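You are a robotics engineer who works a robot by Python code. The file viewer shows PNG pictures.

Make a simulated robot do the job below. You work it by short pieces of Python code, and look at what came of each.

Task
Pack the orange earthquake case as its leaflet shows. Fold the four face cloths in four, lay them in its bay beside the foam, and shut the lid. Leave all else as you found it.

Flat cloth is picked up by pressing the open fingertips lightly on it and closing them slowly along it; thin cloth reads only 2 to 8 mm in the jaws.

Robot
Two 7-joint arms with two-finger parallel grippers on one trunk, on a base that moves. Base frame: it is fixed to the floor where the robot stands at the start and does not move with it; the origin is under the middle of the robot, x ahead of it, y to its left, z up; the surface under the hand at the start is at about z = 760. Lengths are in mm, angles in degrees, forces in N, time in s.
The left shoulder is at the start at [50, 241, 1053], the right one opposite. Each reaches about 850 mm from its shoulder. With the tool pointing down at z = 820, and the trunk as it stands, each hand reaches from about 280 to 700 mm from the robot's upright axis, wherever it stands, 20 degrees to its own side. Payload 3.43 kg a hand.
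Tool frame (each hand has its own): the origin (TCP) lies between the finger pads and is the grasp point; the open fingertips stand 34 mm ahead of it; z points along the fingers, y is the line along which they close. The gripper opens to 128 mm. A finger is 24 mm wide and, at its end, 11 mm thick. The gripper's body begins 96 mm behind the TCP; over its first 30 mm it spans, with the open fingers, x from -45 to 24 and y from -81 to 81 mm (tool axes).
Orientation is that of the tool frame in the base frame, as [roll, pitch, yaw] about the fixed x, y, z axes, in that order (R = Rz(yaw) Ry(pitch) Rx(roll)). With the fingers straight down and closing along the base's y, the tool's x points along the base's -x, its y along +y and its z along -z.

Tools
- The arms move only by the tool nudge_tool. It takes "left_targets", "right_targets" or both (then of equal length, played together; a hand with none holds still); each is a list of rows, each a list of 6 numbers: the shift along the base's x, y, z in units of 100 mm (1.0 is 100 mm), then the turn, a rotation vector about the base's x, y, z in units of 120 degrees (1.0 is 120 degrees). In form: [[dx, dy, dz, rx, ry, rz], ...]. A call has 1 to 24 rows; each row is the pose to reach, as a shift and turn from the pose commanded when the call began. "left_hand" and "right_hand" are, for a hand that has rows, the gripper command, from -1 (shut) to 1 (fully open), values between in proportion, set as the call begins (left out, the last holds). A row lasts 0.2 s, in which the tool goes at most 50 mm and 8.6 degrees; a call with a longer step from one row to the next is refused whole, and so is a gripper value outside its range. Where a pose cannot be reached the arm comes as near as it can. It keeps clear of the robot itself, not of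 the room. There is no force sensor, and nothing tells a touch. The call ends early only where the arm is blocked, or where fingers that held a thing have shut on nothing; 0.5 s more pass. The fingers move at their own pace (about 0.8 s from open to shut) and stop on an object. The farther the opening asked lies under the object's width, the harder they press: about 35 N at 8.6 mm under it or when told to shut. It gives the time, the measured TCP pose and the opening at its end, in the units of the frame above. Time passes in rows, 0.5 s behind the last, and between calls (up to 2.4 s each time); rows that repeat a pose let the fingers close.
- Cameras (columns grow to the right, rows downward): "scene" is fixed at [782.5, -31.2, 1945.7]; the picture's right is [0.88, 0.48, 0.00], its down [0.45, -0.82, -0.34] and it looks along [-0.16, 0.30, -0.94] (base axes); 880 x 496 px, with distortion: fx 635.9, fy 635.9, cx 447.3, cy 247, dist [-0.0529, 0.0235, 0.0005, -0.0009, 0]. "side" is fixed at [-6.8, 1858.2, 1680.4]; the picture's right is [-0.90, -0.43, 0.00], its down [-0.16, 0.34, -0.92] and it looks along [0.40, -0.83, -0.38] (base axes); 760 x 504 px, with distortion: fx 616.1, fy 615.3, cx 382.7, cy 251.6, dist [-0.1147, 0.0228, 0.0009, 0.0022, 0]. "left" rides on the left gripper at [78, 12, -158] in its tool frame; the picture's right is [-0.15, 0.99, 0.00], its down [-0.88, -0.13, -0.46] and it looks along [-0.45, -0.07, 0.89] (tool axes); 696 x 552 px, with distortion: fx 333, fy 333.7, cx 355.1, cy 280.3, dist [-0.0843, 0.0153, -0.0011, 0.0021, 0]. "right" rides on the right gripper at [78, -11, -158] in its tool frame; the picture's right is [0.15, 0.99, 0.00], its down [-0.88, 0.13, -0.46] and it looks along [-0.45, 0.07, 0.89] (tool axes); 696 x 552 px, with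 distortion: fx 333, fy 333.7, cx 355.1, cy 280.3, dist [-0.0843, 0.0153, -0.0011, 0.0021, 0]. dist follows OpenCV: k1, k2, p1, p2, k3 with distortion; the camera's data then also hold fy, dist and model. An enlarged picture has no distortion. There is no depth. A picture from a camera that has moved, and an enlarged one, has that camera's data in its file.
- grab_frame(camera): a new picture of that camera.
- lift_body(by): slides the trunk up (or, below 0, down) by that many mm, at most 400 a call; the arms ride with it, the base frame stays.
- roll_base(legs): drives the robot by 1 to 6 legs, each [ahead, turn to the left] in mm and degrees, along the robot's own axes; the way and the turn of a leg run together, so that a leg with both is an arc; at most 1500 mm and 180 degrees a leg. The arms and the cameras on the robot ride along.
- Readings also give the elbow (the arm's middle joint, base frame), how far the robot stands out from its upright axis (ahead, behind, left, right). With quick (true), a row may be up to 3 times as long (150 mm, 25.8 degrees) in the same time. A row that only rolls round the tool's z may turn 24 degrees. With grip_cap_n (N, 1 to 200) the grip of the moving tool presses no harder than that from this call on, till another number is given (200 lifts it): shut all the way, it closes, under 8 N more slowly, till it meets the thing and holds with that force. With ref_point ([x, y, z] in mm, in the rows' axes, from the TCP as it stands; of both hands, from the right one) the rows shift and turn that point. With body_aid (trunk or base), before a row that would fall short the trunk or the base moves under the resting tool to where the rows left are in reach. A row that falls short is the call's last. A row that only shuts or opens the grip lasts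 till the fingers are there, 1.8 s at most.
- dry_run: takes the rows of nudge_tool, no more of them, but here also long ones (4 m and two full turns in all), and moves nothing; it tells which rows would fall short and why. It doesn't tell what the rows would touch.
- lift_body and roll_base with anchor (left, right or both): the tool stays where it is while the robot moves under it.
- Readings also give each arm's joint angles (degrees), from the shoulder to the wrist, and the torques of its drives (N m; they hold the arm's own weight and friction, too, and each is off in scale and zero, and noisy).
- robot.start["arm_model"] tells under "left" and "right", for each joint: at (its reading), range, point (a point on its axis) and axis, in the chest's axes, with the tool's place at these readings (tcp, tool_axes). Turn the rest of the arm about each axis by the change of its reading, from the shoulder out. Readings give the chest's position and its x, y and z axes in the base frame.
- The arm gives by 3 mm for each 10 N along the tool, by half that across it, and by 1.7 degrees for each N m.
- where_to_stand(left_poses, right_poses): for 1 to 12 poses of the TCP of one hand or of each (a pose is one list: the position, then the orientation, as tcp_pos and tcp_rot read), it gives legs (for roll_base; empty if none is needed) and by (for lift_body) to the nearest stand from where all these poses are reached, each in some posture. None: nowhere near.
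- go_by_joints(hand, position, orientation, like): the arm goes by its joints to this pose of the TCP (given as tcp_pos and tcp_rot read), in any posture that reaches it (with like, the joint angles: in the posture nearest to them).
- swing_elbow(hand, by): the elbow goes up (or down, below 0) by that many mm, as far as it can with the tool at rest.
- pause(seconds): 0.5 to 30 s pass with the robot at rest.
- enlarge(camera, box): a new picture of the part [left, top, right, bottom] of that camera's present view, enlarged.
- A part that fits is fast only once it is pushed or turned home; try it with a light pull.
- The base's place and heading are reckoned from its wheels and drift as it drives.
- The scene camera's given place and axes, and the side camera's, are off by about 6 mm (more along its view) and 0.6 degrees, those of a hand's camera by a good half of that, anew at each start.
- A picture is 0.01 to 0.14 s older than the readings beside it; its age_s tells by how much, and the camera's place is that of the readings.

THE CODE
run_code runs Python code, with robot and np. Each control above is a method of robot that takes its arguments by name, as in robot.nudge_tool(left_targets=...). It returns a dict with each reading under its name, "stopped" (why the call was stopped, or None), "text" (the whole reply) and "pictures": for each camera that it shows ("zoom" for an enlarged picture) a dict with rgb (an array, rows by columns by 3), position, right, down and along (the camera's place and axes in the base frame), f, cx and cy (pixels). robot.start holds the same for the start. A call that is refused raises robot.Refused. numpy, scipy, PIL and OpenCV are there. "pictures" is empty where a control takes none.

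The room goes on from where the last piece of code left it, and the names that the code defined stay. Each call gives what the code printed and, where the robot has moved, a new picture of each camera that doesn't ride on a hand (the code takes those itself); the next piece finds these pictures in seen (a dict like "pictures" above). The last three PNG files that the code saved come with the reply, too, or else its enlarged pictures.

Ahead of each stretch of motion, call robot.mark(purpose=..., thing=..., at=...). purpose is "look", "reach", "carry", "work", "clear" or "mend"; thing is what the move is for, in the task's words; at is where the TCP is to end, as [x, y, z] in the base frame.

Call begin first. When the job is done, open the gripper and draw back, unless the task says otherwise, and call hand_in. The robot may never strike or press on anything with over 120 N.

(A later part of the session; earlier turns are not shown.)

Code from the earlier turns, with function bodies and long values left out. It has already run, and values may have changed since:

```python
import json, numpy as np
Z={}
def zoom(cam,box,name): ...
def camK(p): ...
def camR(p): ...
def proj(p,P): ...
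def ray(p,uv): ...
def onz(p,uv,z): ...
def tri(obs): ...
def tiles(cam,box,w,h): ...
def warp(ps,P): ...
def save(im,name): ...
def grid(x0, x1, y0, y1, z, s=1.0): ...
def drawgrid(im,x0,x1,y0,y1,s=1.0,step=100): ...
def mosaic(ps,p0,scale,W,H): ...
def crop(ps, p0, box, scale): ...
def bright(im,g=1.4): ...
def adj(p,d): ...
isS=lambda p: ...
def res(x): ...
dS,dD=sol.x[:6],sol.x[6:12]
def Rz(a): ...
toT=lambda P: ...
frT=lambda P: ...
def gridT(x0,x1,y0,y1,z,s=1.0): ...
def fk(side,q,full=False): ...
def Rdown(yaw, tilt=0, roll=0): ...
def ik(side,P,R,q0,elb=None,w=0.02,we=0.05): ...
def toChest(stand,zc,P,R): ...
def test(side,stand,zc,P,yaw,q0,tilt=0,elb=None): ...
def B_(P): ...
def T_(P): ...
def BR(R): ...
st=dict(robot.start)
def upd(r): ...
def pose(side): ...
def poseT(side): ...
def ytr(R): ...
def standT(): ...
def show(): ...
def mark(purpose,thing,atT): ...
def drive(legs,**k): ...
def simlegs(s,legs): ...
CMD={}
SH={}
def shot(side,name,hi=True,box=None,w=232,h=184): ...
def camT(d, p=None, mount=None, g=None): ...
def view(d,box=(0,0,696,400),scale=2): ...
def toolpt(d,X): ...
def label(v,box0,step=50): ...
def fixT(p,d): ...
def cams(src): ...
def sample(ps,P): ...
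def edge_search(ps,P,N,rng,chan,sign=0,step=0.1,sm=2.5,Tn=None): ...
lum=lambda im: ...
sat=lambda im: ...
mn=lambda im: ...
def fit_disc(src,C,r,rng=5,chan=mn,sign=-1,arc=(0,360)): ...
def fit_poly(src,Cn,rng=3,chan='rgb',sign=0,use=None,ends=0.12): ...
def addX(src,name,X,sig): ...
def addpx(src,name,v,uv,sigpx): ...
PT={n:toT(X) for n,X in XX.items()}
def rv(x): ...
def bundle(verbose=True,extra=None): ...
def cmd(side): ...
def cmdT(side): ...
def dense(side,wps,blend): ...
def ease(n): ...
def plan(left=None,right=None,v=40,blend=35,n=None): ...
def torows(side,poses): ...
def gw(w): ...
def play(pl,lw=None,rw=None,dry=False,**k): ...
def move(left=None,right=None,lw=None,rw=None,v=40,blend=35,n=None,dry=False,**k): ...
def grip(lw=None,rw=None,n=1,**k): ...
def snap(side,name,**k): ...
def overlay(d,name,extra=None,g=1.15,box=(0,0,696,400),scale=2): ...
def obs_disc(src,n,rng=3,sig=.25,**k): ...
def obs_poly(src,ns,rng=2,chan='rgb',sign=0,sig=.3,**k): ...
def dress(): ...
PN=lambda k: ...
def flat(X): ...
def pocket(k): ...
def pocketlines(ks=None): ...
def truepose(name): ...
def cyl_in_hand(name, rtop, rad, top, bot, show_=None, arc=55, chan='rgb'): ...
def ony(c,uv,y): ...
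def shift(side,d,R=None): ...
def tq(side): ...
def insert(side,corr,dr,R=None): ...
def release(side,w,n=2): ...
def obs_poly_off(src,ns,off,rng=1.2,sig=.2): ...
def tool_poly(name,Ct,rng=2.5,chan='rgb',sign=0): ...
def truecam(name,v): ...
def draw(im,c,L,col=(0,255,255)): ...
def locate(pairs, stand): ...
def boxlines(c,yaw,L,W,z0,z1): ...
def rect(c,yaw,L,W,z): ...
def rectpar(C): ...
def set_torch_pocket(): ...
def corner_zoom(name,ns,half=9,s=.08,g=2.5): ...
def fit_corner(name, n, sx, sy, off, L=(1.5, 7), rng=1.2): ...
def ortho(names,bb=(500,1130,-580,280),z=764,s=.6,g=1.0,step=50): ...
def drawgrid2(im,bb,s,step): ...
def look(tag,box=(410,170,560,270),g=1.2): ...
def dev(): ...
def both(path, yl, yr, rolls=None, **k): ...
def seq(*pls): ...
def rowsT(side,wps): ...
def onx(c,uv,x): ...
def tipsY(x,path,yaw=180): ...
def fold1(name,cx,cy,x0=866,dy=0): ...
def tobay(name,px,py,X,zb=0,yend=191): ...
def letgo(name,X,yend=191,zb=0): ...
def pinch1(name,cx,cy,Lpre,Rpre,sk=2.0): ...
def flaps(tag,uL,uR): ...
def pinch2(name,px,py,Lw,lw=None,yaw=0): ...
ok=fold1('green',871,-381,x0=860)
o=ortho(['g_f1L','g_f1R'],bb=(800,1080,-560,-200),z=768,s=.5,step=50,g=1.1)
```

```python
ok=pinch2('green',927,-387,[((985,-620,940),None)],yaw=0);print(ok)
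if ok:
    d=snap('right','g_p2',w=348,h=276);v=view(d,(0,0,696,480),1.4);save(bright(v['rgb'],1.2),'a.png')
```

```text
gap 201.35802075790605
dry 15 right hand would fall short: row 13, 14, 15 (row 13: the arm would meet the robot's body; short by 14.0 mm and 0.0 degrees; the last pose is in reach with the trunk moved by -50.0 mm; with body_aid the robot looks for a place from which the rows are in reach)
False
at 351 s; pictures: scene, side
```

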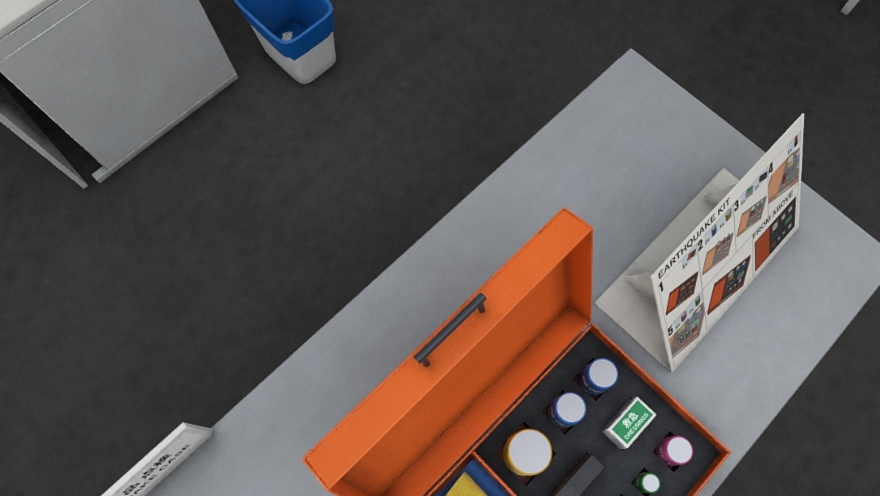

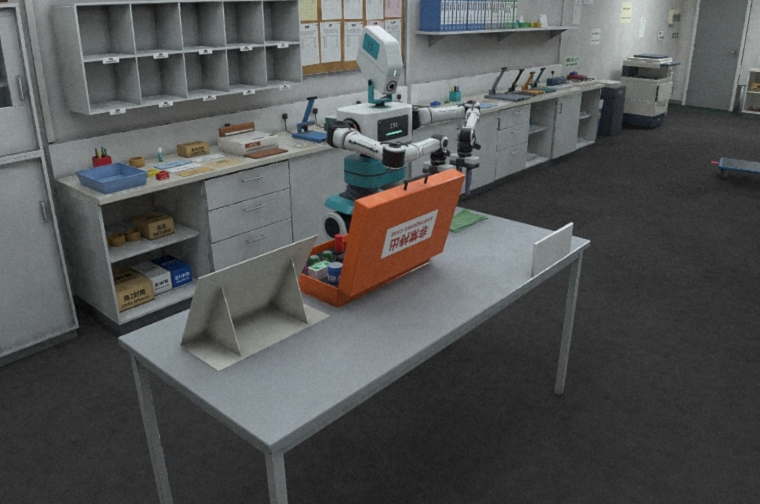

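```python
def try2(px,py,yaw,tilt=0,dz=0,X=988,zb=18,yend=195,mid=None):
    p=cmdT('right')[0]
    ym=(90+yaw)/2
    R=Rdown(yaw,tilt)
    tp=lambda z:np.array([px,py,z-34])-34*R[:,2]+[0,0,dz]
    Rw=[(((p[0]+px)/2,(p[1]+py)/2,880+dz),Rdown(ym)),(tp(835),R),(tp(814),R),(tp(797.3),R)]
    W=tipsY(X,[(py,835,0,px),(py+4,905,0,px+0.15*(X-px)),(-150,912,0,px+0.7*(X-px)),(-25,897,4),(75,882+zb*.4,10),(146,850+zb*.6,13),(yend-15,816+zb*.9,13),(yend,787+zb,11),(yend+18,824+zb,3),(yend-20,897,0)],yaw)
    W=[(p_+[0,0,dz],R_) for p_,R_ in W]
    Lw=[((985,-620,940),None)]
    pl={'right':rowsT('right',Rw+W)};pl['left']=rowsT('left',[((985,-620,940),cmdT('left')[1])])*len(pl['right'])
    print(yaw,tilt,dz);return play(pl,dry=True)
for a in [(0,0,0),(180,0,0),(0,-3,0),(0,0,25),(0,0,40)]:
    try: try2(927,-387,*a)
    except Exception as e: print(a,e)
```

```text
0 0 0
dry 14 right hand would fall short: row 3, 4 (row 3: the arm would meet the robot's body; short by 20.0 mm and 0.0 degrees; another posture of the arm reaches the last pose; with body_aid the robot looks for a place from which the rows are in reach)
180 0 0
dry 14 right hand would fall short: row 3, 4 (row 3: the arm would meet the robot's body; short by 11.0 mm and 0.0 degrees; another posture of the arm reaches the last pose; with body_aid the robot looks for a place from which the rows are in reach)
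0 -3 0
dry 14 right hand would fall short: row 4 (row 4: the arm would meet the robot's body; short by 8.0 mm and 0.0 degrees; another posture of the arm reaches the last pose; with body_aid the robot looks for a place from which the rows are in reach)
0 0 25
dry 14 right hand would fall short: row 4 (row 4: the arm would meet the robot's body; short by 8.0 mm and 0.0 degrees; another posture of the arm reaches the last pose; with body_aid the robot looks for a place from which the rows are in reach)
0 0 40
dry 14 every row is in reach
at 351 s; pictures: scene, side
```

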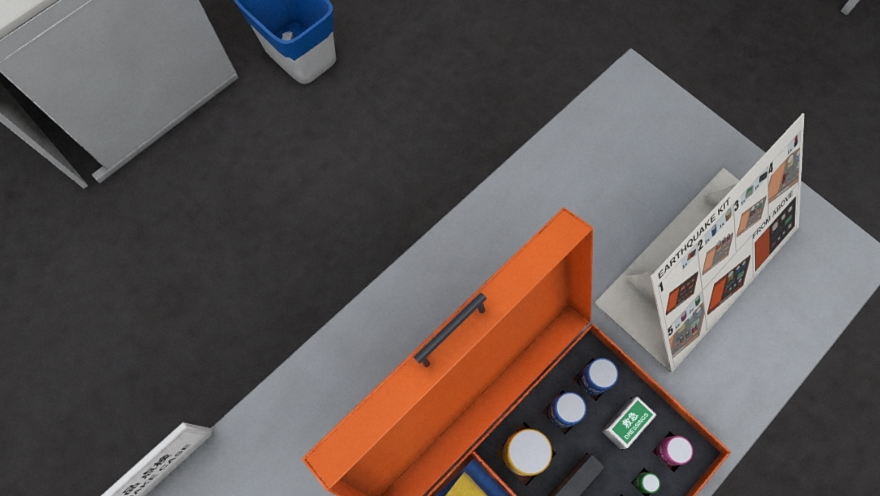

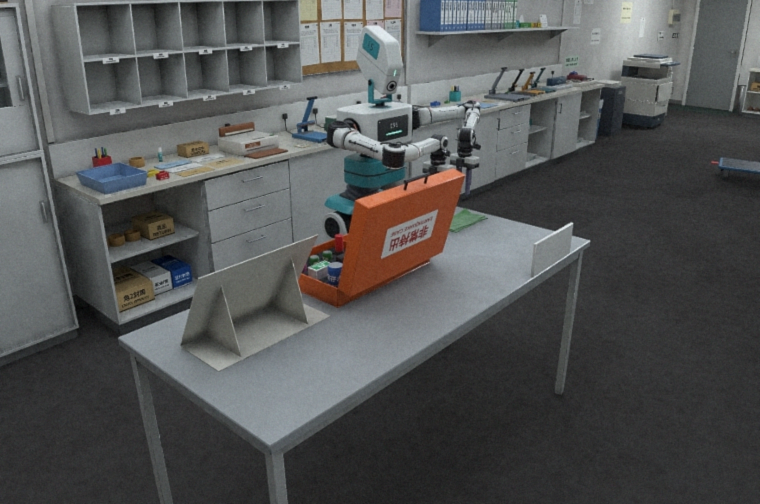

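```python
px,py=927,-387
p=cmdT('right')[0]
Rw=[(((p[0]+px)/2,(p[1]+py)/2,884),Rdown(45)),((px,py,860),Rdown(0))]
Lw=[((985,-620,985),None)]
pl=plan(Lw,Rw,blend=15);print('gap',min(np.linalg.norm(l[0]-r[0]) for l,r in zip(pl['left'],pl['right'])))
t=play(pl,dry=True)
if 'every row' in t:
    mark('reach','green face cloth',(px,py,800))
    r=play(pl,rw=60);dev()
    if not r['stopped']:
        r=upd(robot.lift_body(by=-47));CMD.clear();print(r['stopped'],standT());dev()
        pl={'right':rowsT('right',[((px,py,804),Rdown(0)),((px,py,797.3),Rdown(0))])}
        t=play(pl,dry=True)
        if 'every row' in t and not r['stopped']:
            r=play(pl);dev()
            if not r['stopped']:
                mark('work','green face cloth',(px,py,800))
                grip(rw=0,grip_cap_n=25);dev()
d=snap('right','g_p2',w=348,h=276);v=view(d,(0,0,696,480),1.4);d['v']=v;save(bright(v['rgb'],1.2),'a.png')
```

```text
gap 201.62265717126917
dry 13 every row is in reach
left [ 985.1  -620.05  984.97] dev [ 0.1  -0.05 -0.03] w 34.4 [ 6.92 -4.82  5.37 -0.57]
right [ 927.09 -386.52  859.97] dev [ 0.09  0.48 -0.03] w 60.3 [17.63 -2.76  7.14  1.81]
None (array([1334.85, -228.78,  179.85]), np.float64(1119.374524962886))
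left [ 984.92 -619.58  938.67] dev [0. 0. 0.] w 34.4 [ 6.13 -5.05  5.31 -0.62]
right [ 927.33 -386.32  813.57] dev [0. 0. 0.] w 60.3 [17.33 -2.93  7.06  1.72]
dry 2 every row is in reach
left [ 985.16 -619.38  938.27] dev [ 0.24  0.2  -0.4 ] w 34.4 [ 6.48 -4.23  5.32 -0.93]
right [ 926.19 -387.52  799.77] dev [-0.81 -0.52  2.47] w 60.3 [13.38 -3.03  4.25  1.05]
left [ 985.23 -619.57  938.27] dev [ 0.32  0.02 -0.4 ] w 34.4 [ 7.05 -4.38  5.51 -0.7 ]
right [ 926.86 -388.12  799.77] dev [-0.14 -1.12  2.47] w 14.2 [13.35 -2.43  3.76  1.55]
at 359 s; pictures: scene, side, a.png
```

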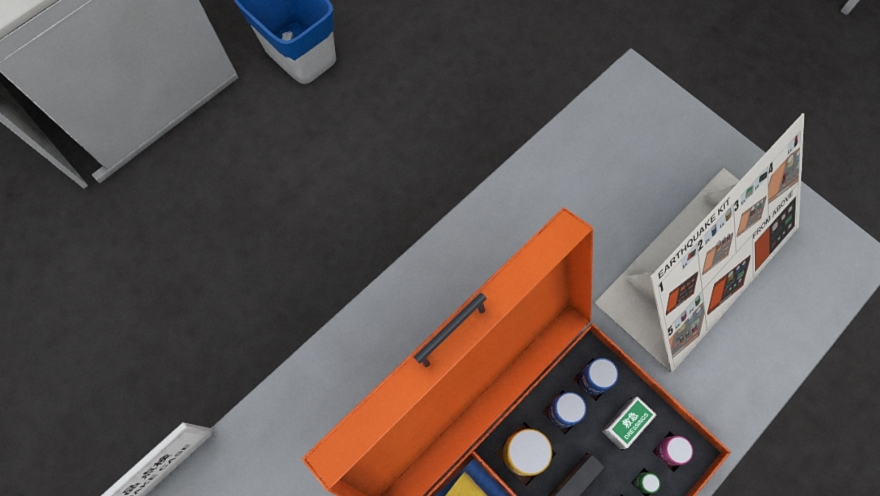

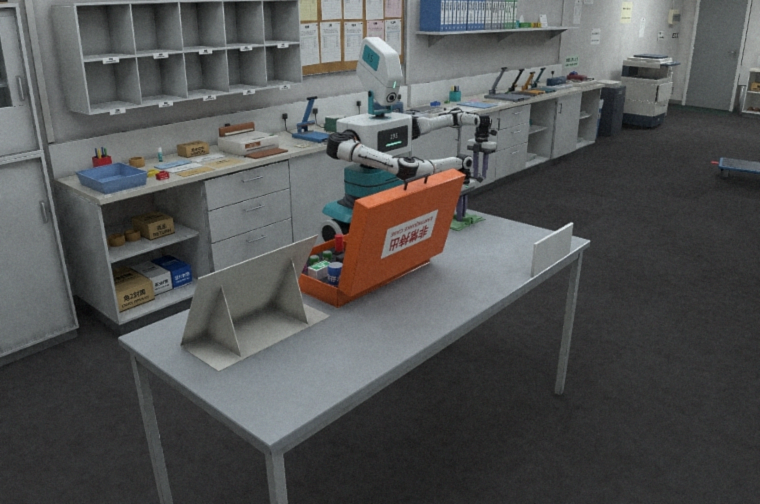

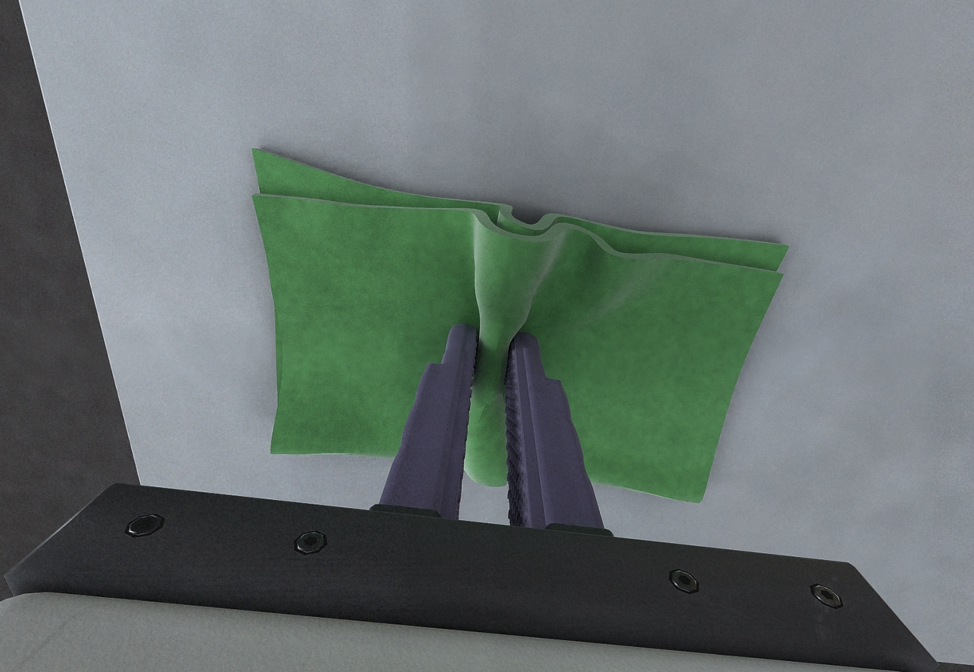

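```python
r=robot.grab_frame(camera='right');print({k:v for k,v in r.items() if 'width' in k or 'time' in k})
d=SH['g_p2'];P=onz(camT(d,d['v']),[(253,149),(253,195),(272,453),(789,246),(783,275),(702,501)],766);print(P, P[:,1]-poseT('right')[0][1])
z=robot.enlarge(camera='side',box=[430,190,520,250])['pictures']['zoom'];save(bright(z['rgb'],1.3),'a.png')
```

```text
{}
[[ 859.64 -484.55  766.  ]
 [ 875.36 -485.97  766.  ]
 [ 993.67 -487.63  766.  ]
 [ 864.22 -278.2   766.  ]
 [ 875.38 -275.77  766.  ]
 [ 992.53 -268.5   766.  ]] [-96.43 -97.86 -99.51 109.92 112.35 119.62]
at 359 s; pictures: a.png
```

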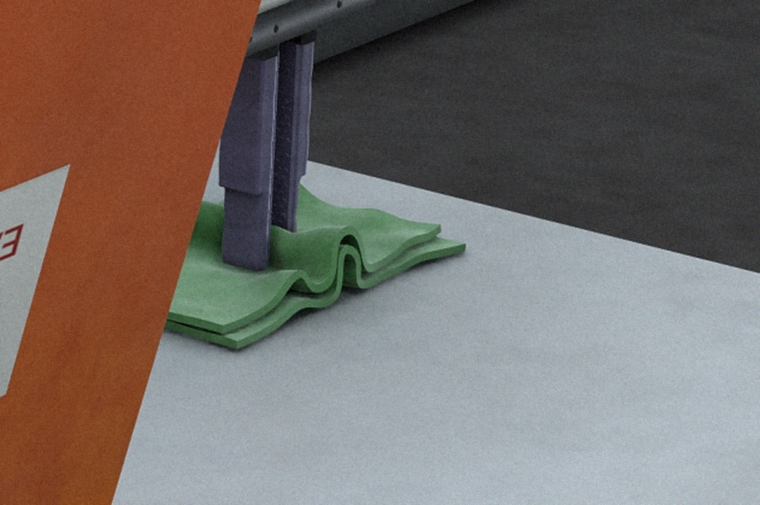

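```python
ok=tobay('green',927,-387,987,zb=18,yend=197);print(ok)
d=snap('right','g_bay',w=348,h=276);v=view(d,(0,0,696,480),1.4);d['v']=v;save(bright(v['rgb'],1.2),'a.png')
```

```text
dry 27 every row is in reach
left [ 984.92 -619.58  938.07] dev [ 0.   0.  -0.6] w 34.4 [ 7.   -5.64  5.59 -0.68]
right [987.07 203.01 837.07] dev [ 0.07 -0.48 -1.3 ] w 11.5 [8.33 1.56 8.15 0.61]
True
at 364 s; pictures: scene, side, a.png
```

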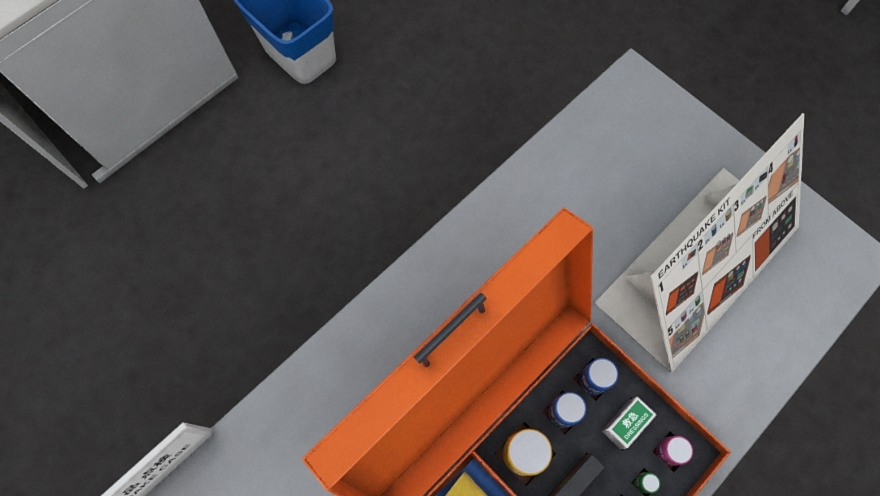

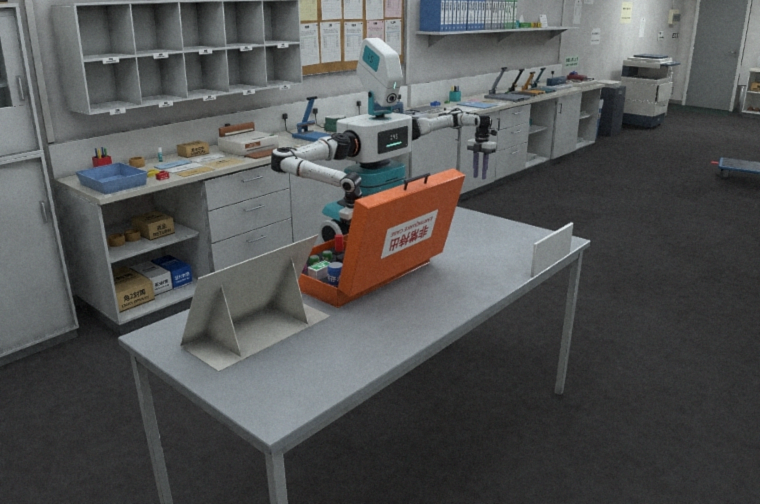

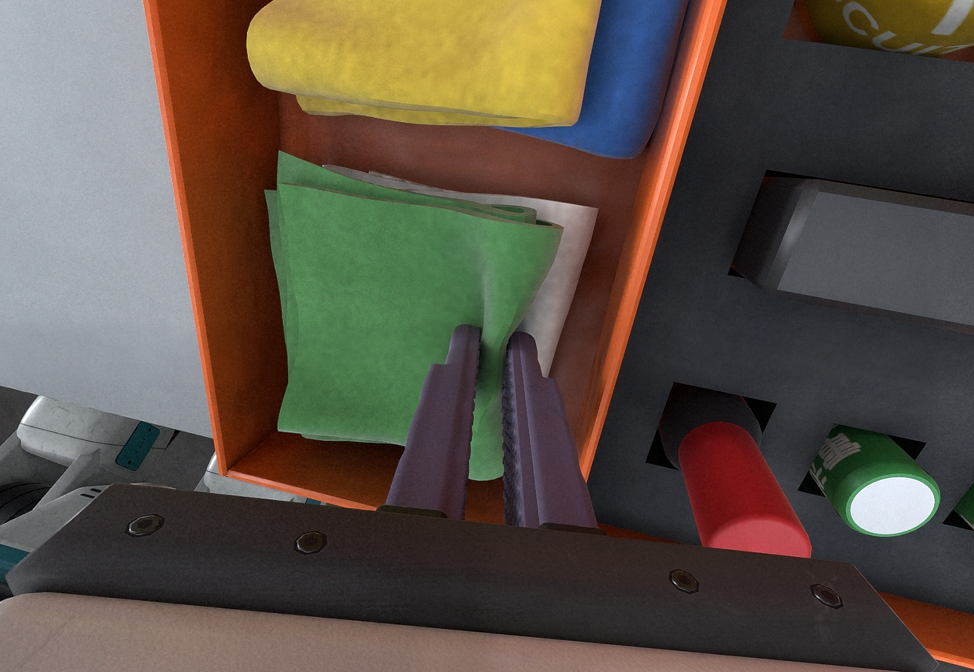

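```python
letgo('green',987,yend=197,zb=18)
d=snap('right','g_rel',w=348,h=276);v=view(d,(0,0,696,480),1.6);d['v']=v;save(bright(v['rgb'],1.2),'a.png')
o=ortho(['g_rel'],bb=(740,1100,50,290),z=795,s=.4,step=50,g=1.2);save(o[0],'b.png')
```

```text
left [ 984.79 -619.53  938.07] dev [-0.13  0.06 -0.6 ] w 34.4 [ 7.09 -4.33  5.55 -0.53]
right [987.   176.53 930.57] dev [ 0.   -0.47 -0.43] w 31.5 [ 8.66 -0.26  7.37 -0.21]
at 366 s; pictures: scene, side, a.png, b.png
```

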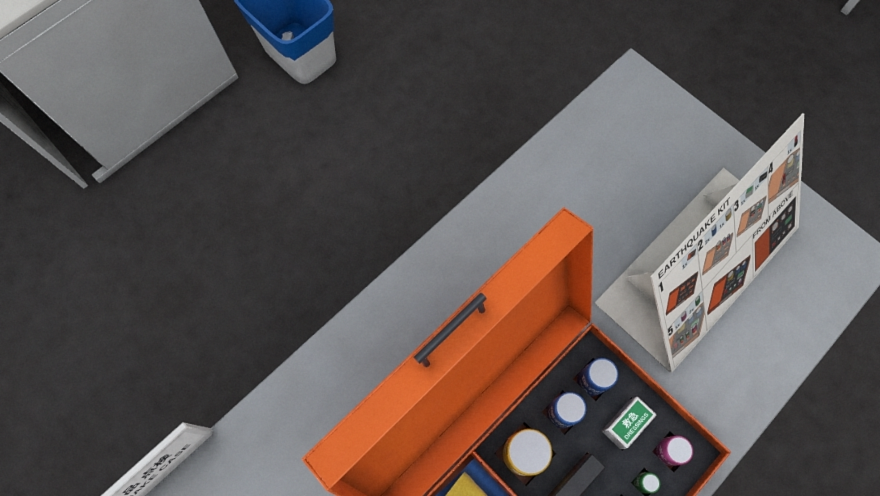

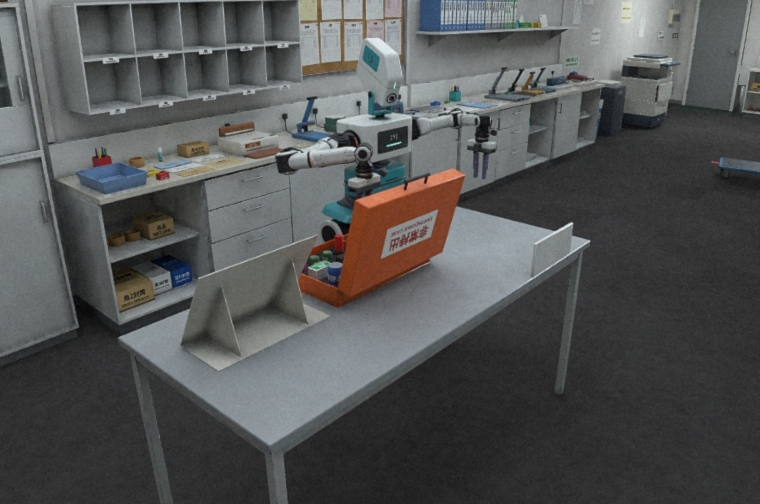

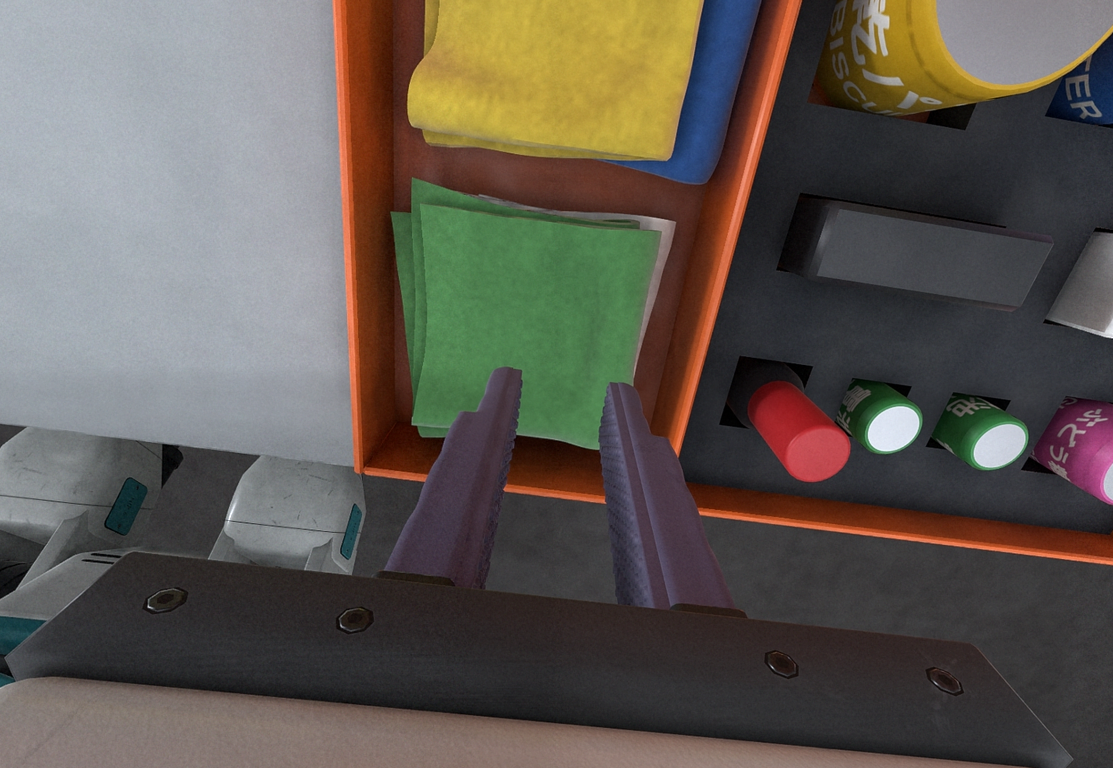

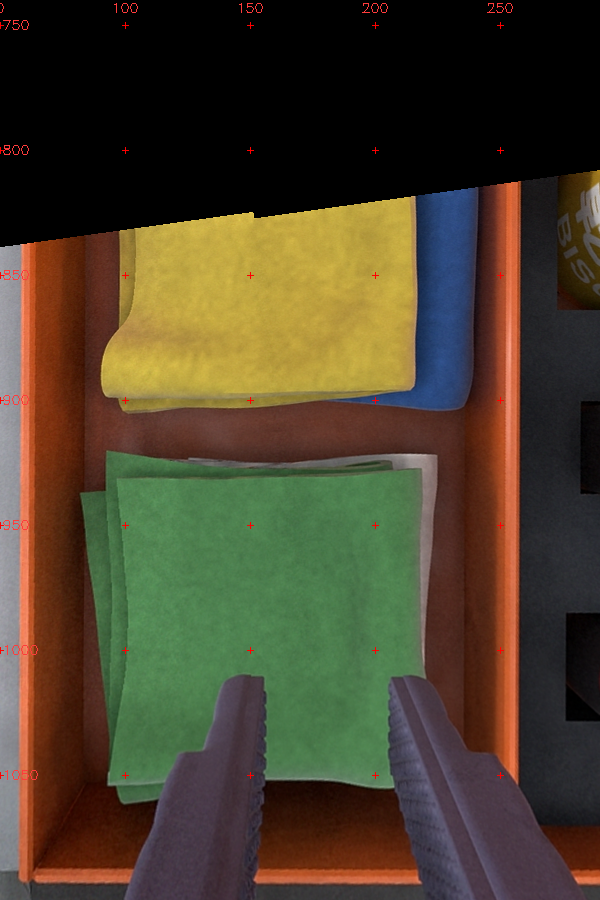

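```python
print({k:np.round(v,1) for k,v in PT.items() if not k.startswith('p')})
zs=robot.enlarge(camera='scene',box=[390,275,520,385])['pictures']['zoom'];save(zs['rgb'],'a.png');Z['hs']=zs
zd=robot.enlarge(camera='side',box=[345,160,475,246])['pictures']['zoom'];save(bright(zd['rgb'],1.2),'b.png');Z['hd']=zd
zd2=robot.enlarge(camera='side',box=[285,230,411,314])['pictures']['zoom'];save(bright(zd2['rgb'],1.3),'c.png');Z['hd2']=zd2
```

```text
{'tabBR': array([ 395.1, 1134.7,  759.7]), 'leafBase': array([ 729.7, 1036.5,  762. ]), 'leafTR': array([ 770.4, 1035.9, 1023.9]), 'leafTL': array([ 770.4,  616.6, 1022.8]), 'gusL': array([740.1, 700. , 761.6]), 'lidRB': array([ 617.1,  559. , 1127.4]), 'lidRF': array([ 667. ,  559.8, 1138. ]), 'lidLB': array([ 616.1,   71.9, 1123.6]), 'lidLF': array([ 667.9,   72.4, 1136.3]), 'caseBR': array([753.7, 559.4, 827. ]), 'hdlR': array([ 632.5,  376.4, 1160.7]), 'hdlL': array([ 631.7,  256.5, 1159.6]), 'leafBaseL': array([729.8, 616.9, 761.4]), 'bayFL': array([1066.9,   77.6,  765. ]), 'bayBL': array([761.1,  77.9, 765. ]), 'bayBR': array([757.6, 245.3, 765. ]), 'bayFR': array([1068.7,  245.6,  765. ]), 'rimFL': array([1071.7,   73. ,  827. ]), 'divF': array([1067.2,  246.8,  827. ]), 'divB': array([759.6, 247.4, 827. ]), 'wFR': array([1083.8,   26.3,  764. ]), 'wBR': array([832.9,  33. , 764. ]), 'yFR': array([794.6,  26.2, 764. ]), 'rimBL': array([754.,  73., 827.])}
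at 366 s; pictures: a.png, b.png, c.png
```

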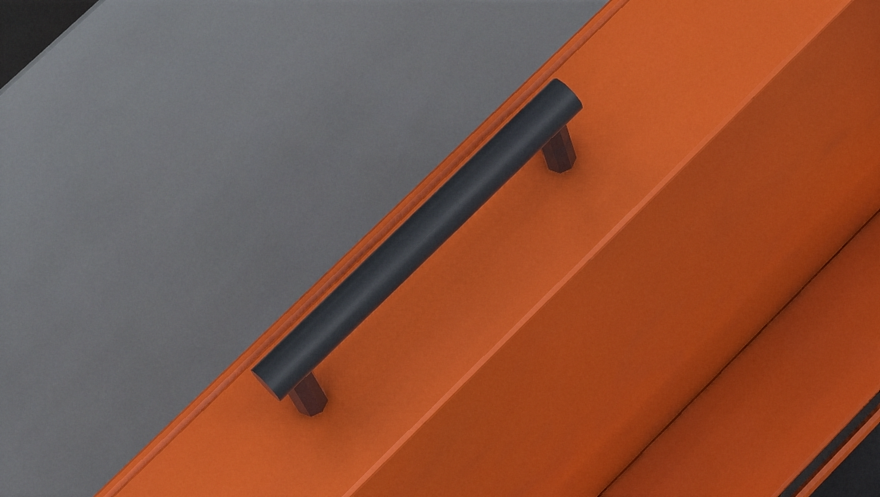

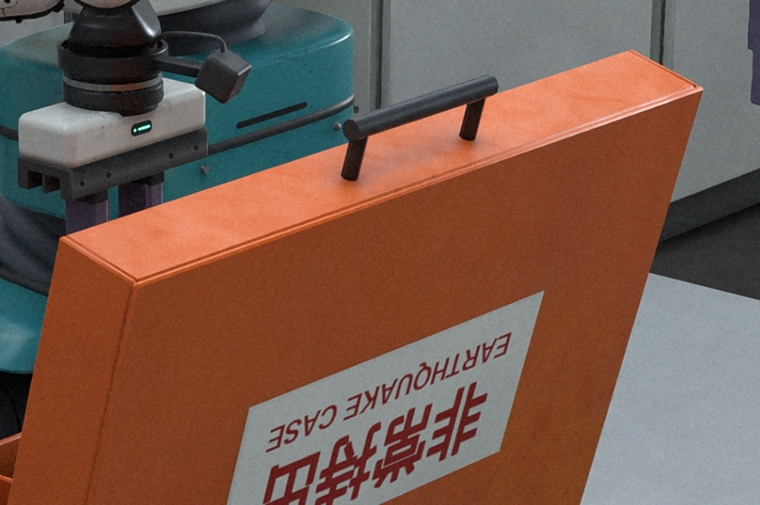

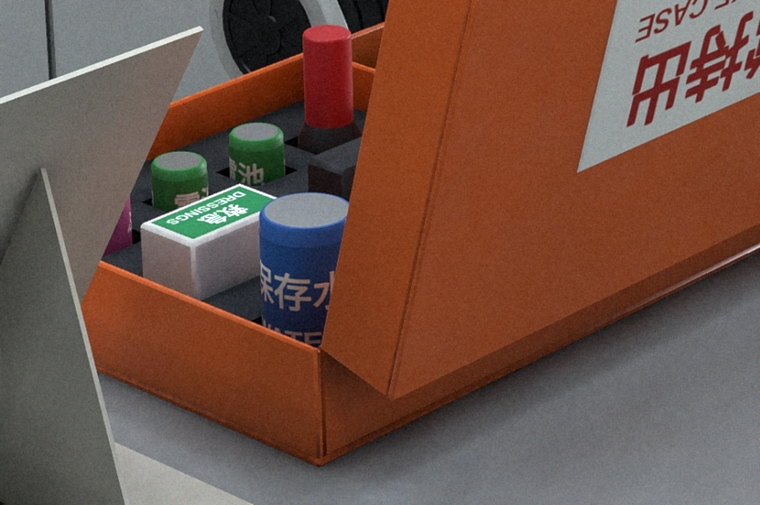

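```python
print([k for k in Z]);print(list(SH))
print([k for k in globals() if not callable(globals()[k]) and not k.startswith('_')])
z=robot.enlarge(camera='scene',box=[640,105,820,385])['pictures']['zoom'];save(z['rgb'],'a.png')
z=robot.enlarge(camera='scene',box=[420,330,740,496])['pictures']['zoom'];save(bright(z['rgb'],1.2),'b.png')
import os;print(os.getcwd(),os.listdir('.'))
```

```text
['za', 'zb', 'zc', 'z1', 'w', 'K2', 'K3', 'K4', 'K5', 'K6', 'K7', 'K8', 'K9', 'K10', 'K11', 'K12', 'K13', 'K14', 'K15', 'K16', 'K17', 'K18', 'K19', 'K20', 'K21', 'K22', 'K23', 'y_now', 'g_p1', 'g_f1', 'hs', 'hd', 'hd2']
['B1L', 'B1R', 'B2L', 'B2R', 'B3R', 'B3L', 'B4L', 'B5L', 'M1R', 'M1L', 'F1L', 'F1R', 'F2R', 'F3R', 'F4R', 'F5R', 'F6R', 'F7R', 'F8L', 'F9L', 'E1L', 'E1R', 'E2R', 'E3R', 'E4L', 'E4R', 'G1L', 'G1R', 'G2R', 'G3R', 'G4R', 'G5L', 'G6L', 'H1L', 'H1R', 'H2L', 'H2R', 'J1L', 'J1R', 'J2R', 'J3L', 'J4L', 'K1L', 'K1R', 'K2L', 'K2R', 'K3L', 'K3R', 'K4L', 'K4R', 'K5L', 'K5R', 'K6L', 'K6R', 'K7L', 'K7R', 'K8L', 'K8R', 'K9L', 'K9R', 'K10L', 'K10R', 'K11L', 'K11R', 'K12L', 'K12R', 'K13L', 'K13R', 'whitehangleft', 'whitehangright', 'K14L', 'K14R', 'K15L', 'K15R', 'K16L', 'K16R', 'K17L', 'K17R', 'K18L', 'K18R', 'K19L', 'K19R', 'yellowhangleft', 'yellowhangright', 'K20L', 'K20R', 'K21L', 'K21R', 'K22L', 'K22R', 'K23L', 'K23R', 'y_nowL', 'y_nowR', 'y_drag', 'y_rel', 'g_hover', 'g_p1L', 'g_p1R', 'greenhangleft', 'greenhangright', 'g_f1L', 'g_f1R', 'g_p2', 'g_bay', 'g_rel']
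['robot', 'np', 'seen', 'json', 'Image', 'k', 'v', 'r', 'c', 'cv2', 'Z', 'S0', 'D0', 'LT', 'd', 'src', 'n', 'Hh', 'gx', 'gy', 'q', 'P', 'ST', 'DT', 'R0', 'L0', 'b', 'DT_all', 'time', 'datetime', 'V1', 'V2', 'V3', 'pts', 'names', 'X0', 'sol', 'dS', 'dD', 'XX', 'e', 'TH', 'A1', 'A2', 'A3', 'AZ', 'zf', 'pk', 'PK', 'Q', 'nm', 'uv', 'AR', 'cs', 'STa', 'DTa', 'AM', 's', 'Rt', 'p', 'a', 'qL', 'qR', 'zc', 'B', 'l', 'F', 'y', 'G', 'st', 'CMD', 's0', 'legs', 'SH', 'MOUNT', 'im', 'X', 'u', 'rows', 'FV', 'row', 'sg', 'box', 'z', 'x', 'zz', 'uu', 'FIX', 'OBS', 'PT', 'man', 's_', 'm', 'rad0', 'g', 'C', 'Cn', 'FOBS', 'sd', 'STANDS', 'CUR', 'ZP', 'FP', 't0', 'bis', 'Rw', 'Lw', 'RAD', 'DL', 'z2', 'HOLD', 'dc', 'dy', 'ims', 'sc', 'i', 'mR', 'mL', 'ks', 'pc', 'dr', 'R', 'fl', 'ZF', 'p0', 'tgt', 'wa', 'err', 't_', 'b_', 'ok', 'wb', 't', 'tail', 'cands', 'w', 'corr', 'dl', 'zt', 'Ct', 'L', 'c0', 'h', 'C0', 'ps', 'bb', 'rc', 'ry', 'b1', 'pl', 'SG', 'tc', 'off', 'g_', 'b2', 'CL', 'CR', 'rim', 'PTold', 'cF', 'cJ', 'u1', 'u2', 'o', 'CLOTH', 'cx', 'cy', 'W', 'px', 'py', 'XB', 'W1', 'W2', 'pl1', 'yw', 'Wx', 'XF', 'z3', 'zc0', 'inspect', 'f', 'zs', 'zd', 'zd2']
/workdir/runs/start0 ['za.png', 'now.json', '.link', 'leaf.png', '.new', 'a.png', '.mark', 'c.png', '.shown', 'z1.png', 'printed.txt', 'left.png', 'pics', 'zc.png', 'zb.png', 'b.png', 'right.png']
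at 366 s; pictures: a.png, b.png
```

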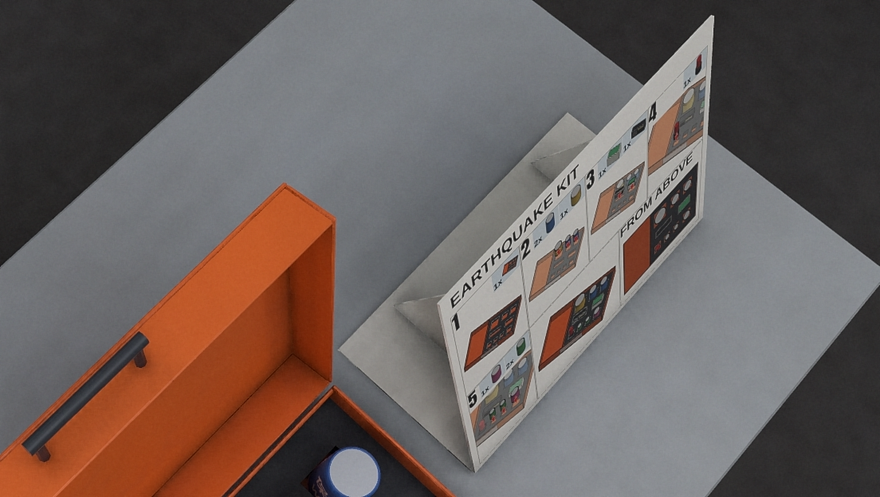

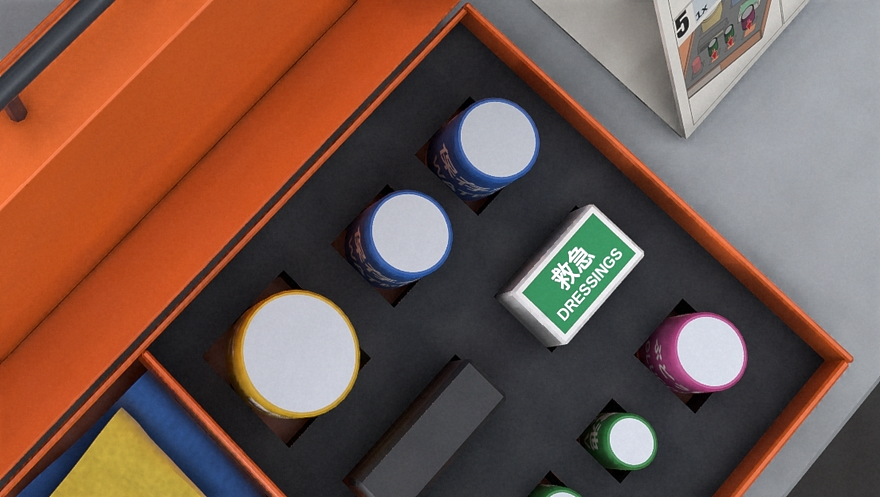

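View /workdir/runs/start0/leaf.png

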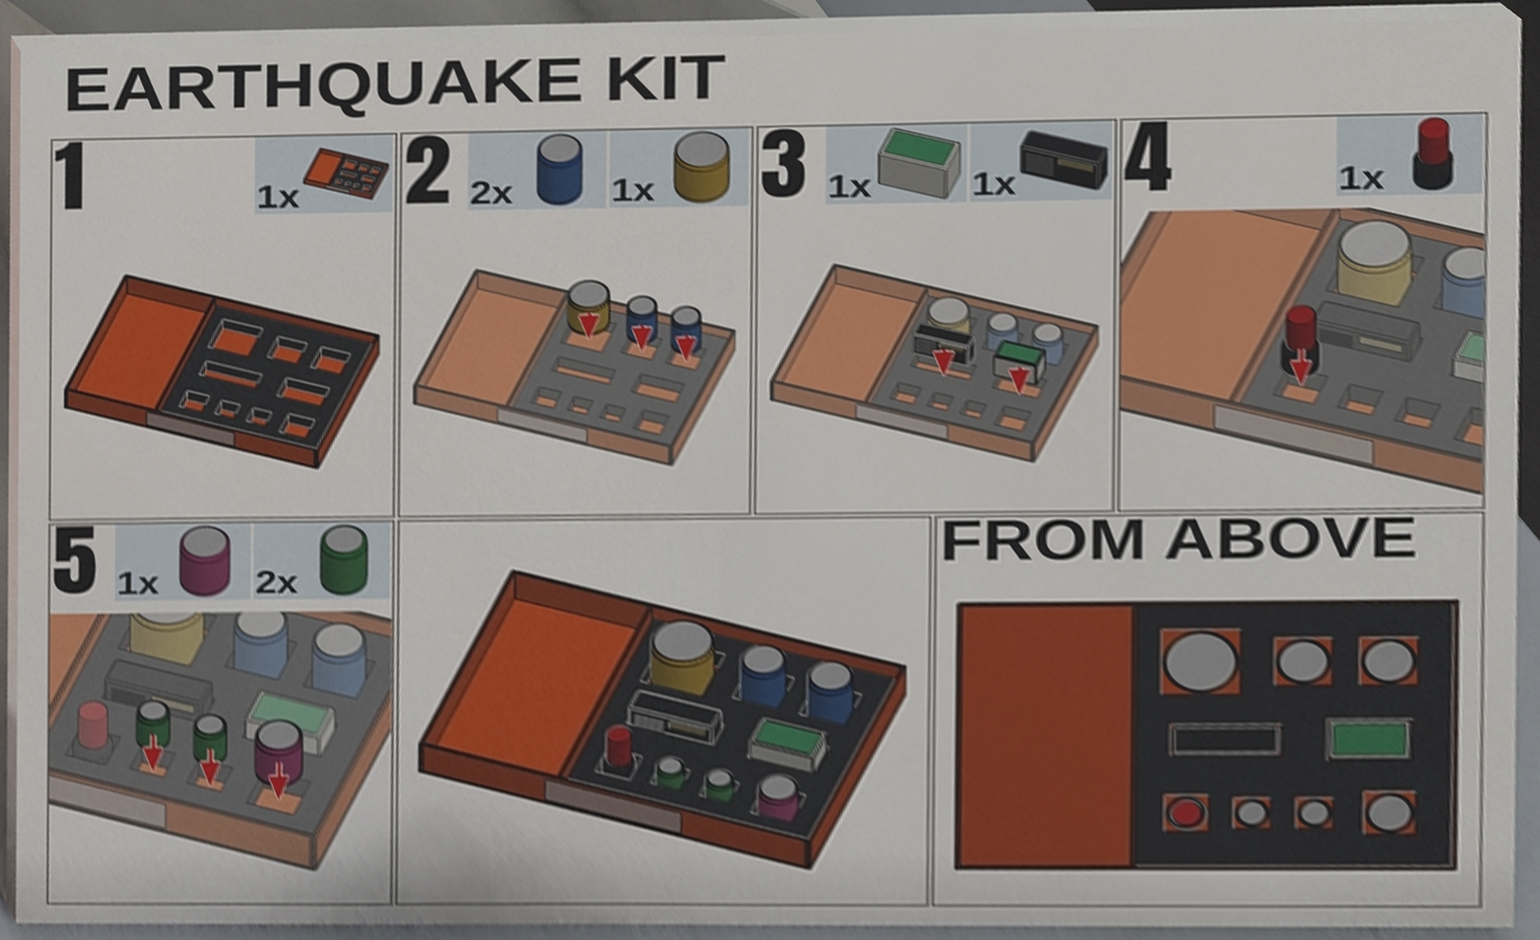

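```python
cS=fixT(zs,dS);cD=fixT(zd,dD)
for nm,a,b in[('barL',(267,385),(491,84)),('barR',(568,94),(351,130)),('postL',(314,405),(468,136)),('postR',(561,162),(350,176))]:
    print(nm,tri([(cS,a),(cD,b)]))
HG=np.array([751.,827.]);HR=np.array([352.5,28.7])
def barXZ(al,HG_=None,HR_=None):
    h=HG if HG_ is None else HG_;r=HR if HR_ is None else HR_
    a=np.radians(al);return h+r[0]*np.array([np.cos(a),np.sin(a)])+r[1]*np.array([-np.sin(a),np.cos(a)])
def Rlid(th,ps,yaw=90):
    return rv([0,th,0])@rv([ps,0,0])@Rdown(yaw)
def lidpose(al,th,ps,Y=316,d=12,back=0,yaw=90):
    R=Rlid(th,ps,yaw);b=barXZ(al);return (np.array([b[0],Y,b[1]])+(d-34-back)*R[:,2],R)
print(lidpose(105,40,15))
def arc(th0,th1,ps,yaw=90,Y=316,n=10,ps1=None):
    ps1=ps if ps1 is None else ps1
    return [lidpose(105*(1-t),th0+(th1-th0)*t,ps+(ps1-ps)*t,Y,yaw=yaw) for t in np.linspace(0,1,n)]
s_,zc=standT();print(s_,zc,st['right_joint angles'])
for th0,th1,ps in[(35,65,0),(35,65,15),(45,65,0),(45,65,15),(45,60,25),(55,65,10),(30,60,25)]:
    A=arc(th0,th1,ps)
    W=[((900,230,1100),Rlid(th0*.6,ps*.6,55)),lidpose(105,th0,ps,back=60)]+A+[lidpose(0,th1,ps,back=60)]
    print(th0,th1,ps,end=' ');play({'right':rowsT('right',W)},dry=True)
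```

```text
barL (array([ 628.97,  257.89, 1160.4 ]), [0.0, 0.0])
barR (array([ 628.96,  377.56, 1160.15]), [0.3, 0.3])
postL (array([ 637.71,  266.06, 1131.18]), [0.2, 0.2])
postR (array([ 637.28,  367.94, 1131.4 ]), [0.1, 0.1])
(array([ 645.7 ,  310.31, 1176.34]), array([[-0.17, -0.77, -0.62],
       [-0.97,  0.  ,  0.26],
       [-0.2 ,  0.64, -0.74]]))
[1334.76 -228.82  179.85] 1116.874524962886 [75.6, 86.1, -65.2, 119.0, -85.7, 99.5, 33.1]
35 65 0 dry 13 right hand would fall short: row 2, 3, 10, 11, 12, 13 (row 2: the arm is stretched; short by 30.0 mm and 4.0 degrees; another posture of the arm reaches the last pose; with body_aid the robot looks for a place from which the rows are in reach)
35 65 15 dry 13 right hand would fall short: row 10, 11, 12, 13 (row 10: joint 2 at its end (1 is at the shoulder); short by 34.0 mm and 2.0 degrees; another posture of the arm reaches the last pose; with body_aid the robot looks for a place from which the rows are in reach)
45 65 0 dry 13 right hand would fall short: row 10, 11, 12, 13 (row 10: joint 2 at its end (1 is at the shoulder); short by 29.0 mm and 1.0 degrees; another posture of the arm reaches the last pose; with body_aid the robot looks for a place from which the rows are in reach)
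45 65 15 dry 13 right hand would fall short: row 10, 11, 12, 13 (row 10: joint 2 at its end (1 is at the shoulder); short by 44.0 mm and 1.0 degrees; another posture of the arm reaches the last pose; with body_aid the robot looks for a place from which the rows are in reach)
45 60 25 dry 13 right hand would fall short: row 9, 10, 11, 12, 13 (row 9: joint 4 at its end (1 is at the shoulder); short by 17.0 mm and 0.0 degrees; the last pose is in reach with the trunk moved by 50.0 mm; with body_aid the robot looks for a place from which the rows are in reach)
55 65 10 dry 13 right hand would fall short: row 10, 11, 12, 13 (row 10: joint 2 at its end (1 is at the shoulder); short by 54.0 mm and 1.0 degrees; another posture of the arm reaches the last pose; with body_aid the robot looks for a place from which the rows are in reach)
30 60 25 dry 13 right hand would fall short: row 3, 10, 11, 12, 13 (row 3: the arm is stretched; short by 40.0 mm and 0.0 degrees; the last pose is in reach with the trunk moved by 50.0 mm; with body_aid the robot looks for a place from which the rows are in reach)
at 366 s; pictures: scene, side
```

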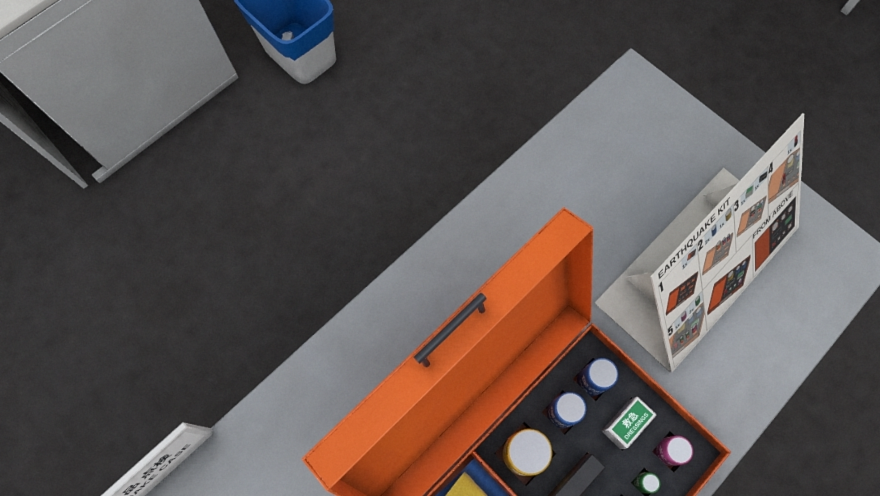

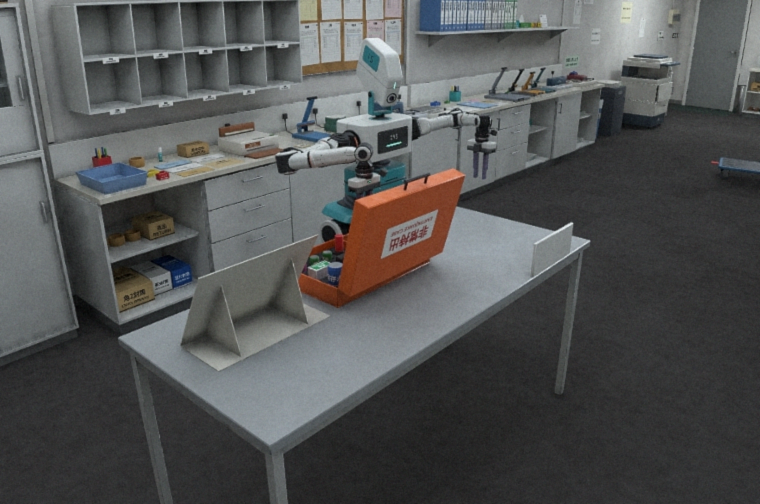

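```python
HG=np.array([751.,827.]);
b=np.array([630.,1160.])-HG;a=np.radians(105);HR=np.array([b@[np.cos(a),np.sin(a)],b@[-np.sin(a),np.cos(a)]]);print(HR,barXZ(0))
def dryq(W):
    return robot.dry_run(right_targets=torows('right',rowsT('right',W)))['text']
res_=[]
for Y in(316,340):
  for th0,ps in[(40,12)]:
    for th1 in(40,50,60):
      for ps1 in(-25,-12,0,12):
        A=arc(th0,th1,ps,Y=Y,n=16,ps1=ps1)
        W=[((900,230,1100),Rlid(th0*.6,ps*.6,55)),lidpose(105,th0,ps,Y,back=60)]+A+[lidpose(0,th1,ps1,Y,back=40)]
        t=dryq(W);print(Y,th0,ps,th1,ps1,t[:150].replace('right hand would fall short:',''))
```

```text
[352.97  30.69] [1103.97  857.69]
316 40 12 40 -25 every row is in reach
316 40 12 40 -12 every row is in reach
316 40 12 40 0  row 19 (row 19: joint 2, 7 at its end (1 is at the shoulder); short by 11.0 mm and 0.0 degrees; another posture of the ar
316 40 12 40 12  row 16, 17, 18, 19 (row 16: joint 2 at its end (1 is at the shoulder); short by 5.0 mm and 0.0 degrees; another posture o
316 40 12 50 -25 every row is in reach
316 40 12 50 -12 every row is in reach
316 40 12 50 0  row 16, 17, 18, 19 (row 16: joint 2 at its end (1 is at the shoulder); short by 33.0 mm and 1.0 degrees; another posture 
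316 40 12 50 12  row 15, 16, 17, 18, 19 (row 15: joint 2 at its end (1 is at the shoulder); short by 4.0 mm and 0.0 degrees; another postu
316 40 12 60 -25 every row is in reach
316 40 12 60 -12  row 15, 16, 17, 18, 19 (row 15: joint 2 at its end (1 is at the shoulder); short by 7.0 mm and 0.0 degrees; another postu
316 40 12 60 0  row 15, 16, 17, 18, 19 (row 15: joint 2 at its end (1 is at the shoulder); short by 27.0 mm and 1.0 degrees; another post
316 40 12 60 12  row 15, 16, 17, 18, 19 (row 15: joint 2 at its end (1 is at the shoulder); short by 37.0 mm and 1.0 degrees; another post
340 40 12 40 -25 every row is in reach
340 40 12 40 -12 every row is in reach
340 40 12 40 0 every row is in reach
340 40 12 40 12  row 17, 18, 19 (row 17: joint 2 at its end (1 is at the shoulder); short by 38.0 mm and 0.0 degrees; another posture of t
340 40 12 50 -25 every row is in reach
340 40 12 50 -12 every row is in reach
340 40 12 50 0  row 16, 17, 18, 19 (row 16: joint 2 at its end (1 is at the shoulder); short by 21.0 mm and 1.0 degrees; another posture 
340 40 12 50 12  row 16, 17, 18, 19 (row 16: joint 2 at its end (1 is at the shoulder); short by 41.0 mm and 1.0 degrees; another posture 
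340 40 12 60 -25 every row is in reach
340 40 12 60 -12  row 19 (row 19: joint 2, 7 at its end (1 is at the shoulder); short by 31.0 mm and 0.0 degrees; another posture of the ar
340 40 12 60 0  row 15, 16, 17, 18, 19 (row 15: joint 2 at its end (1 is at the shoulder); short by 17.0 mm and 1.0 degrees; another post
340 40 12 60 12  row 15, 16, 17, 18, 19 (row 15: joint 2 at its end (1 is at the shoulder); short by 30.0 mm and 1.0 degrees; another post
at 366 s; pictures: scene, side
```

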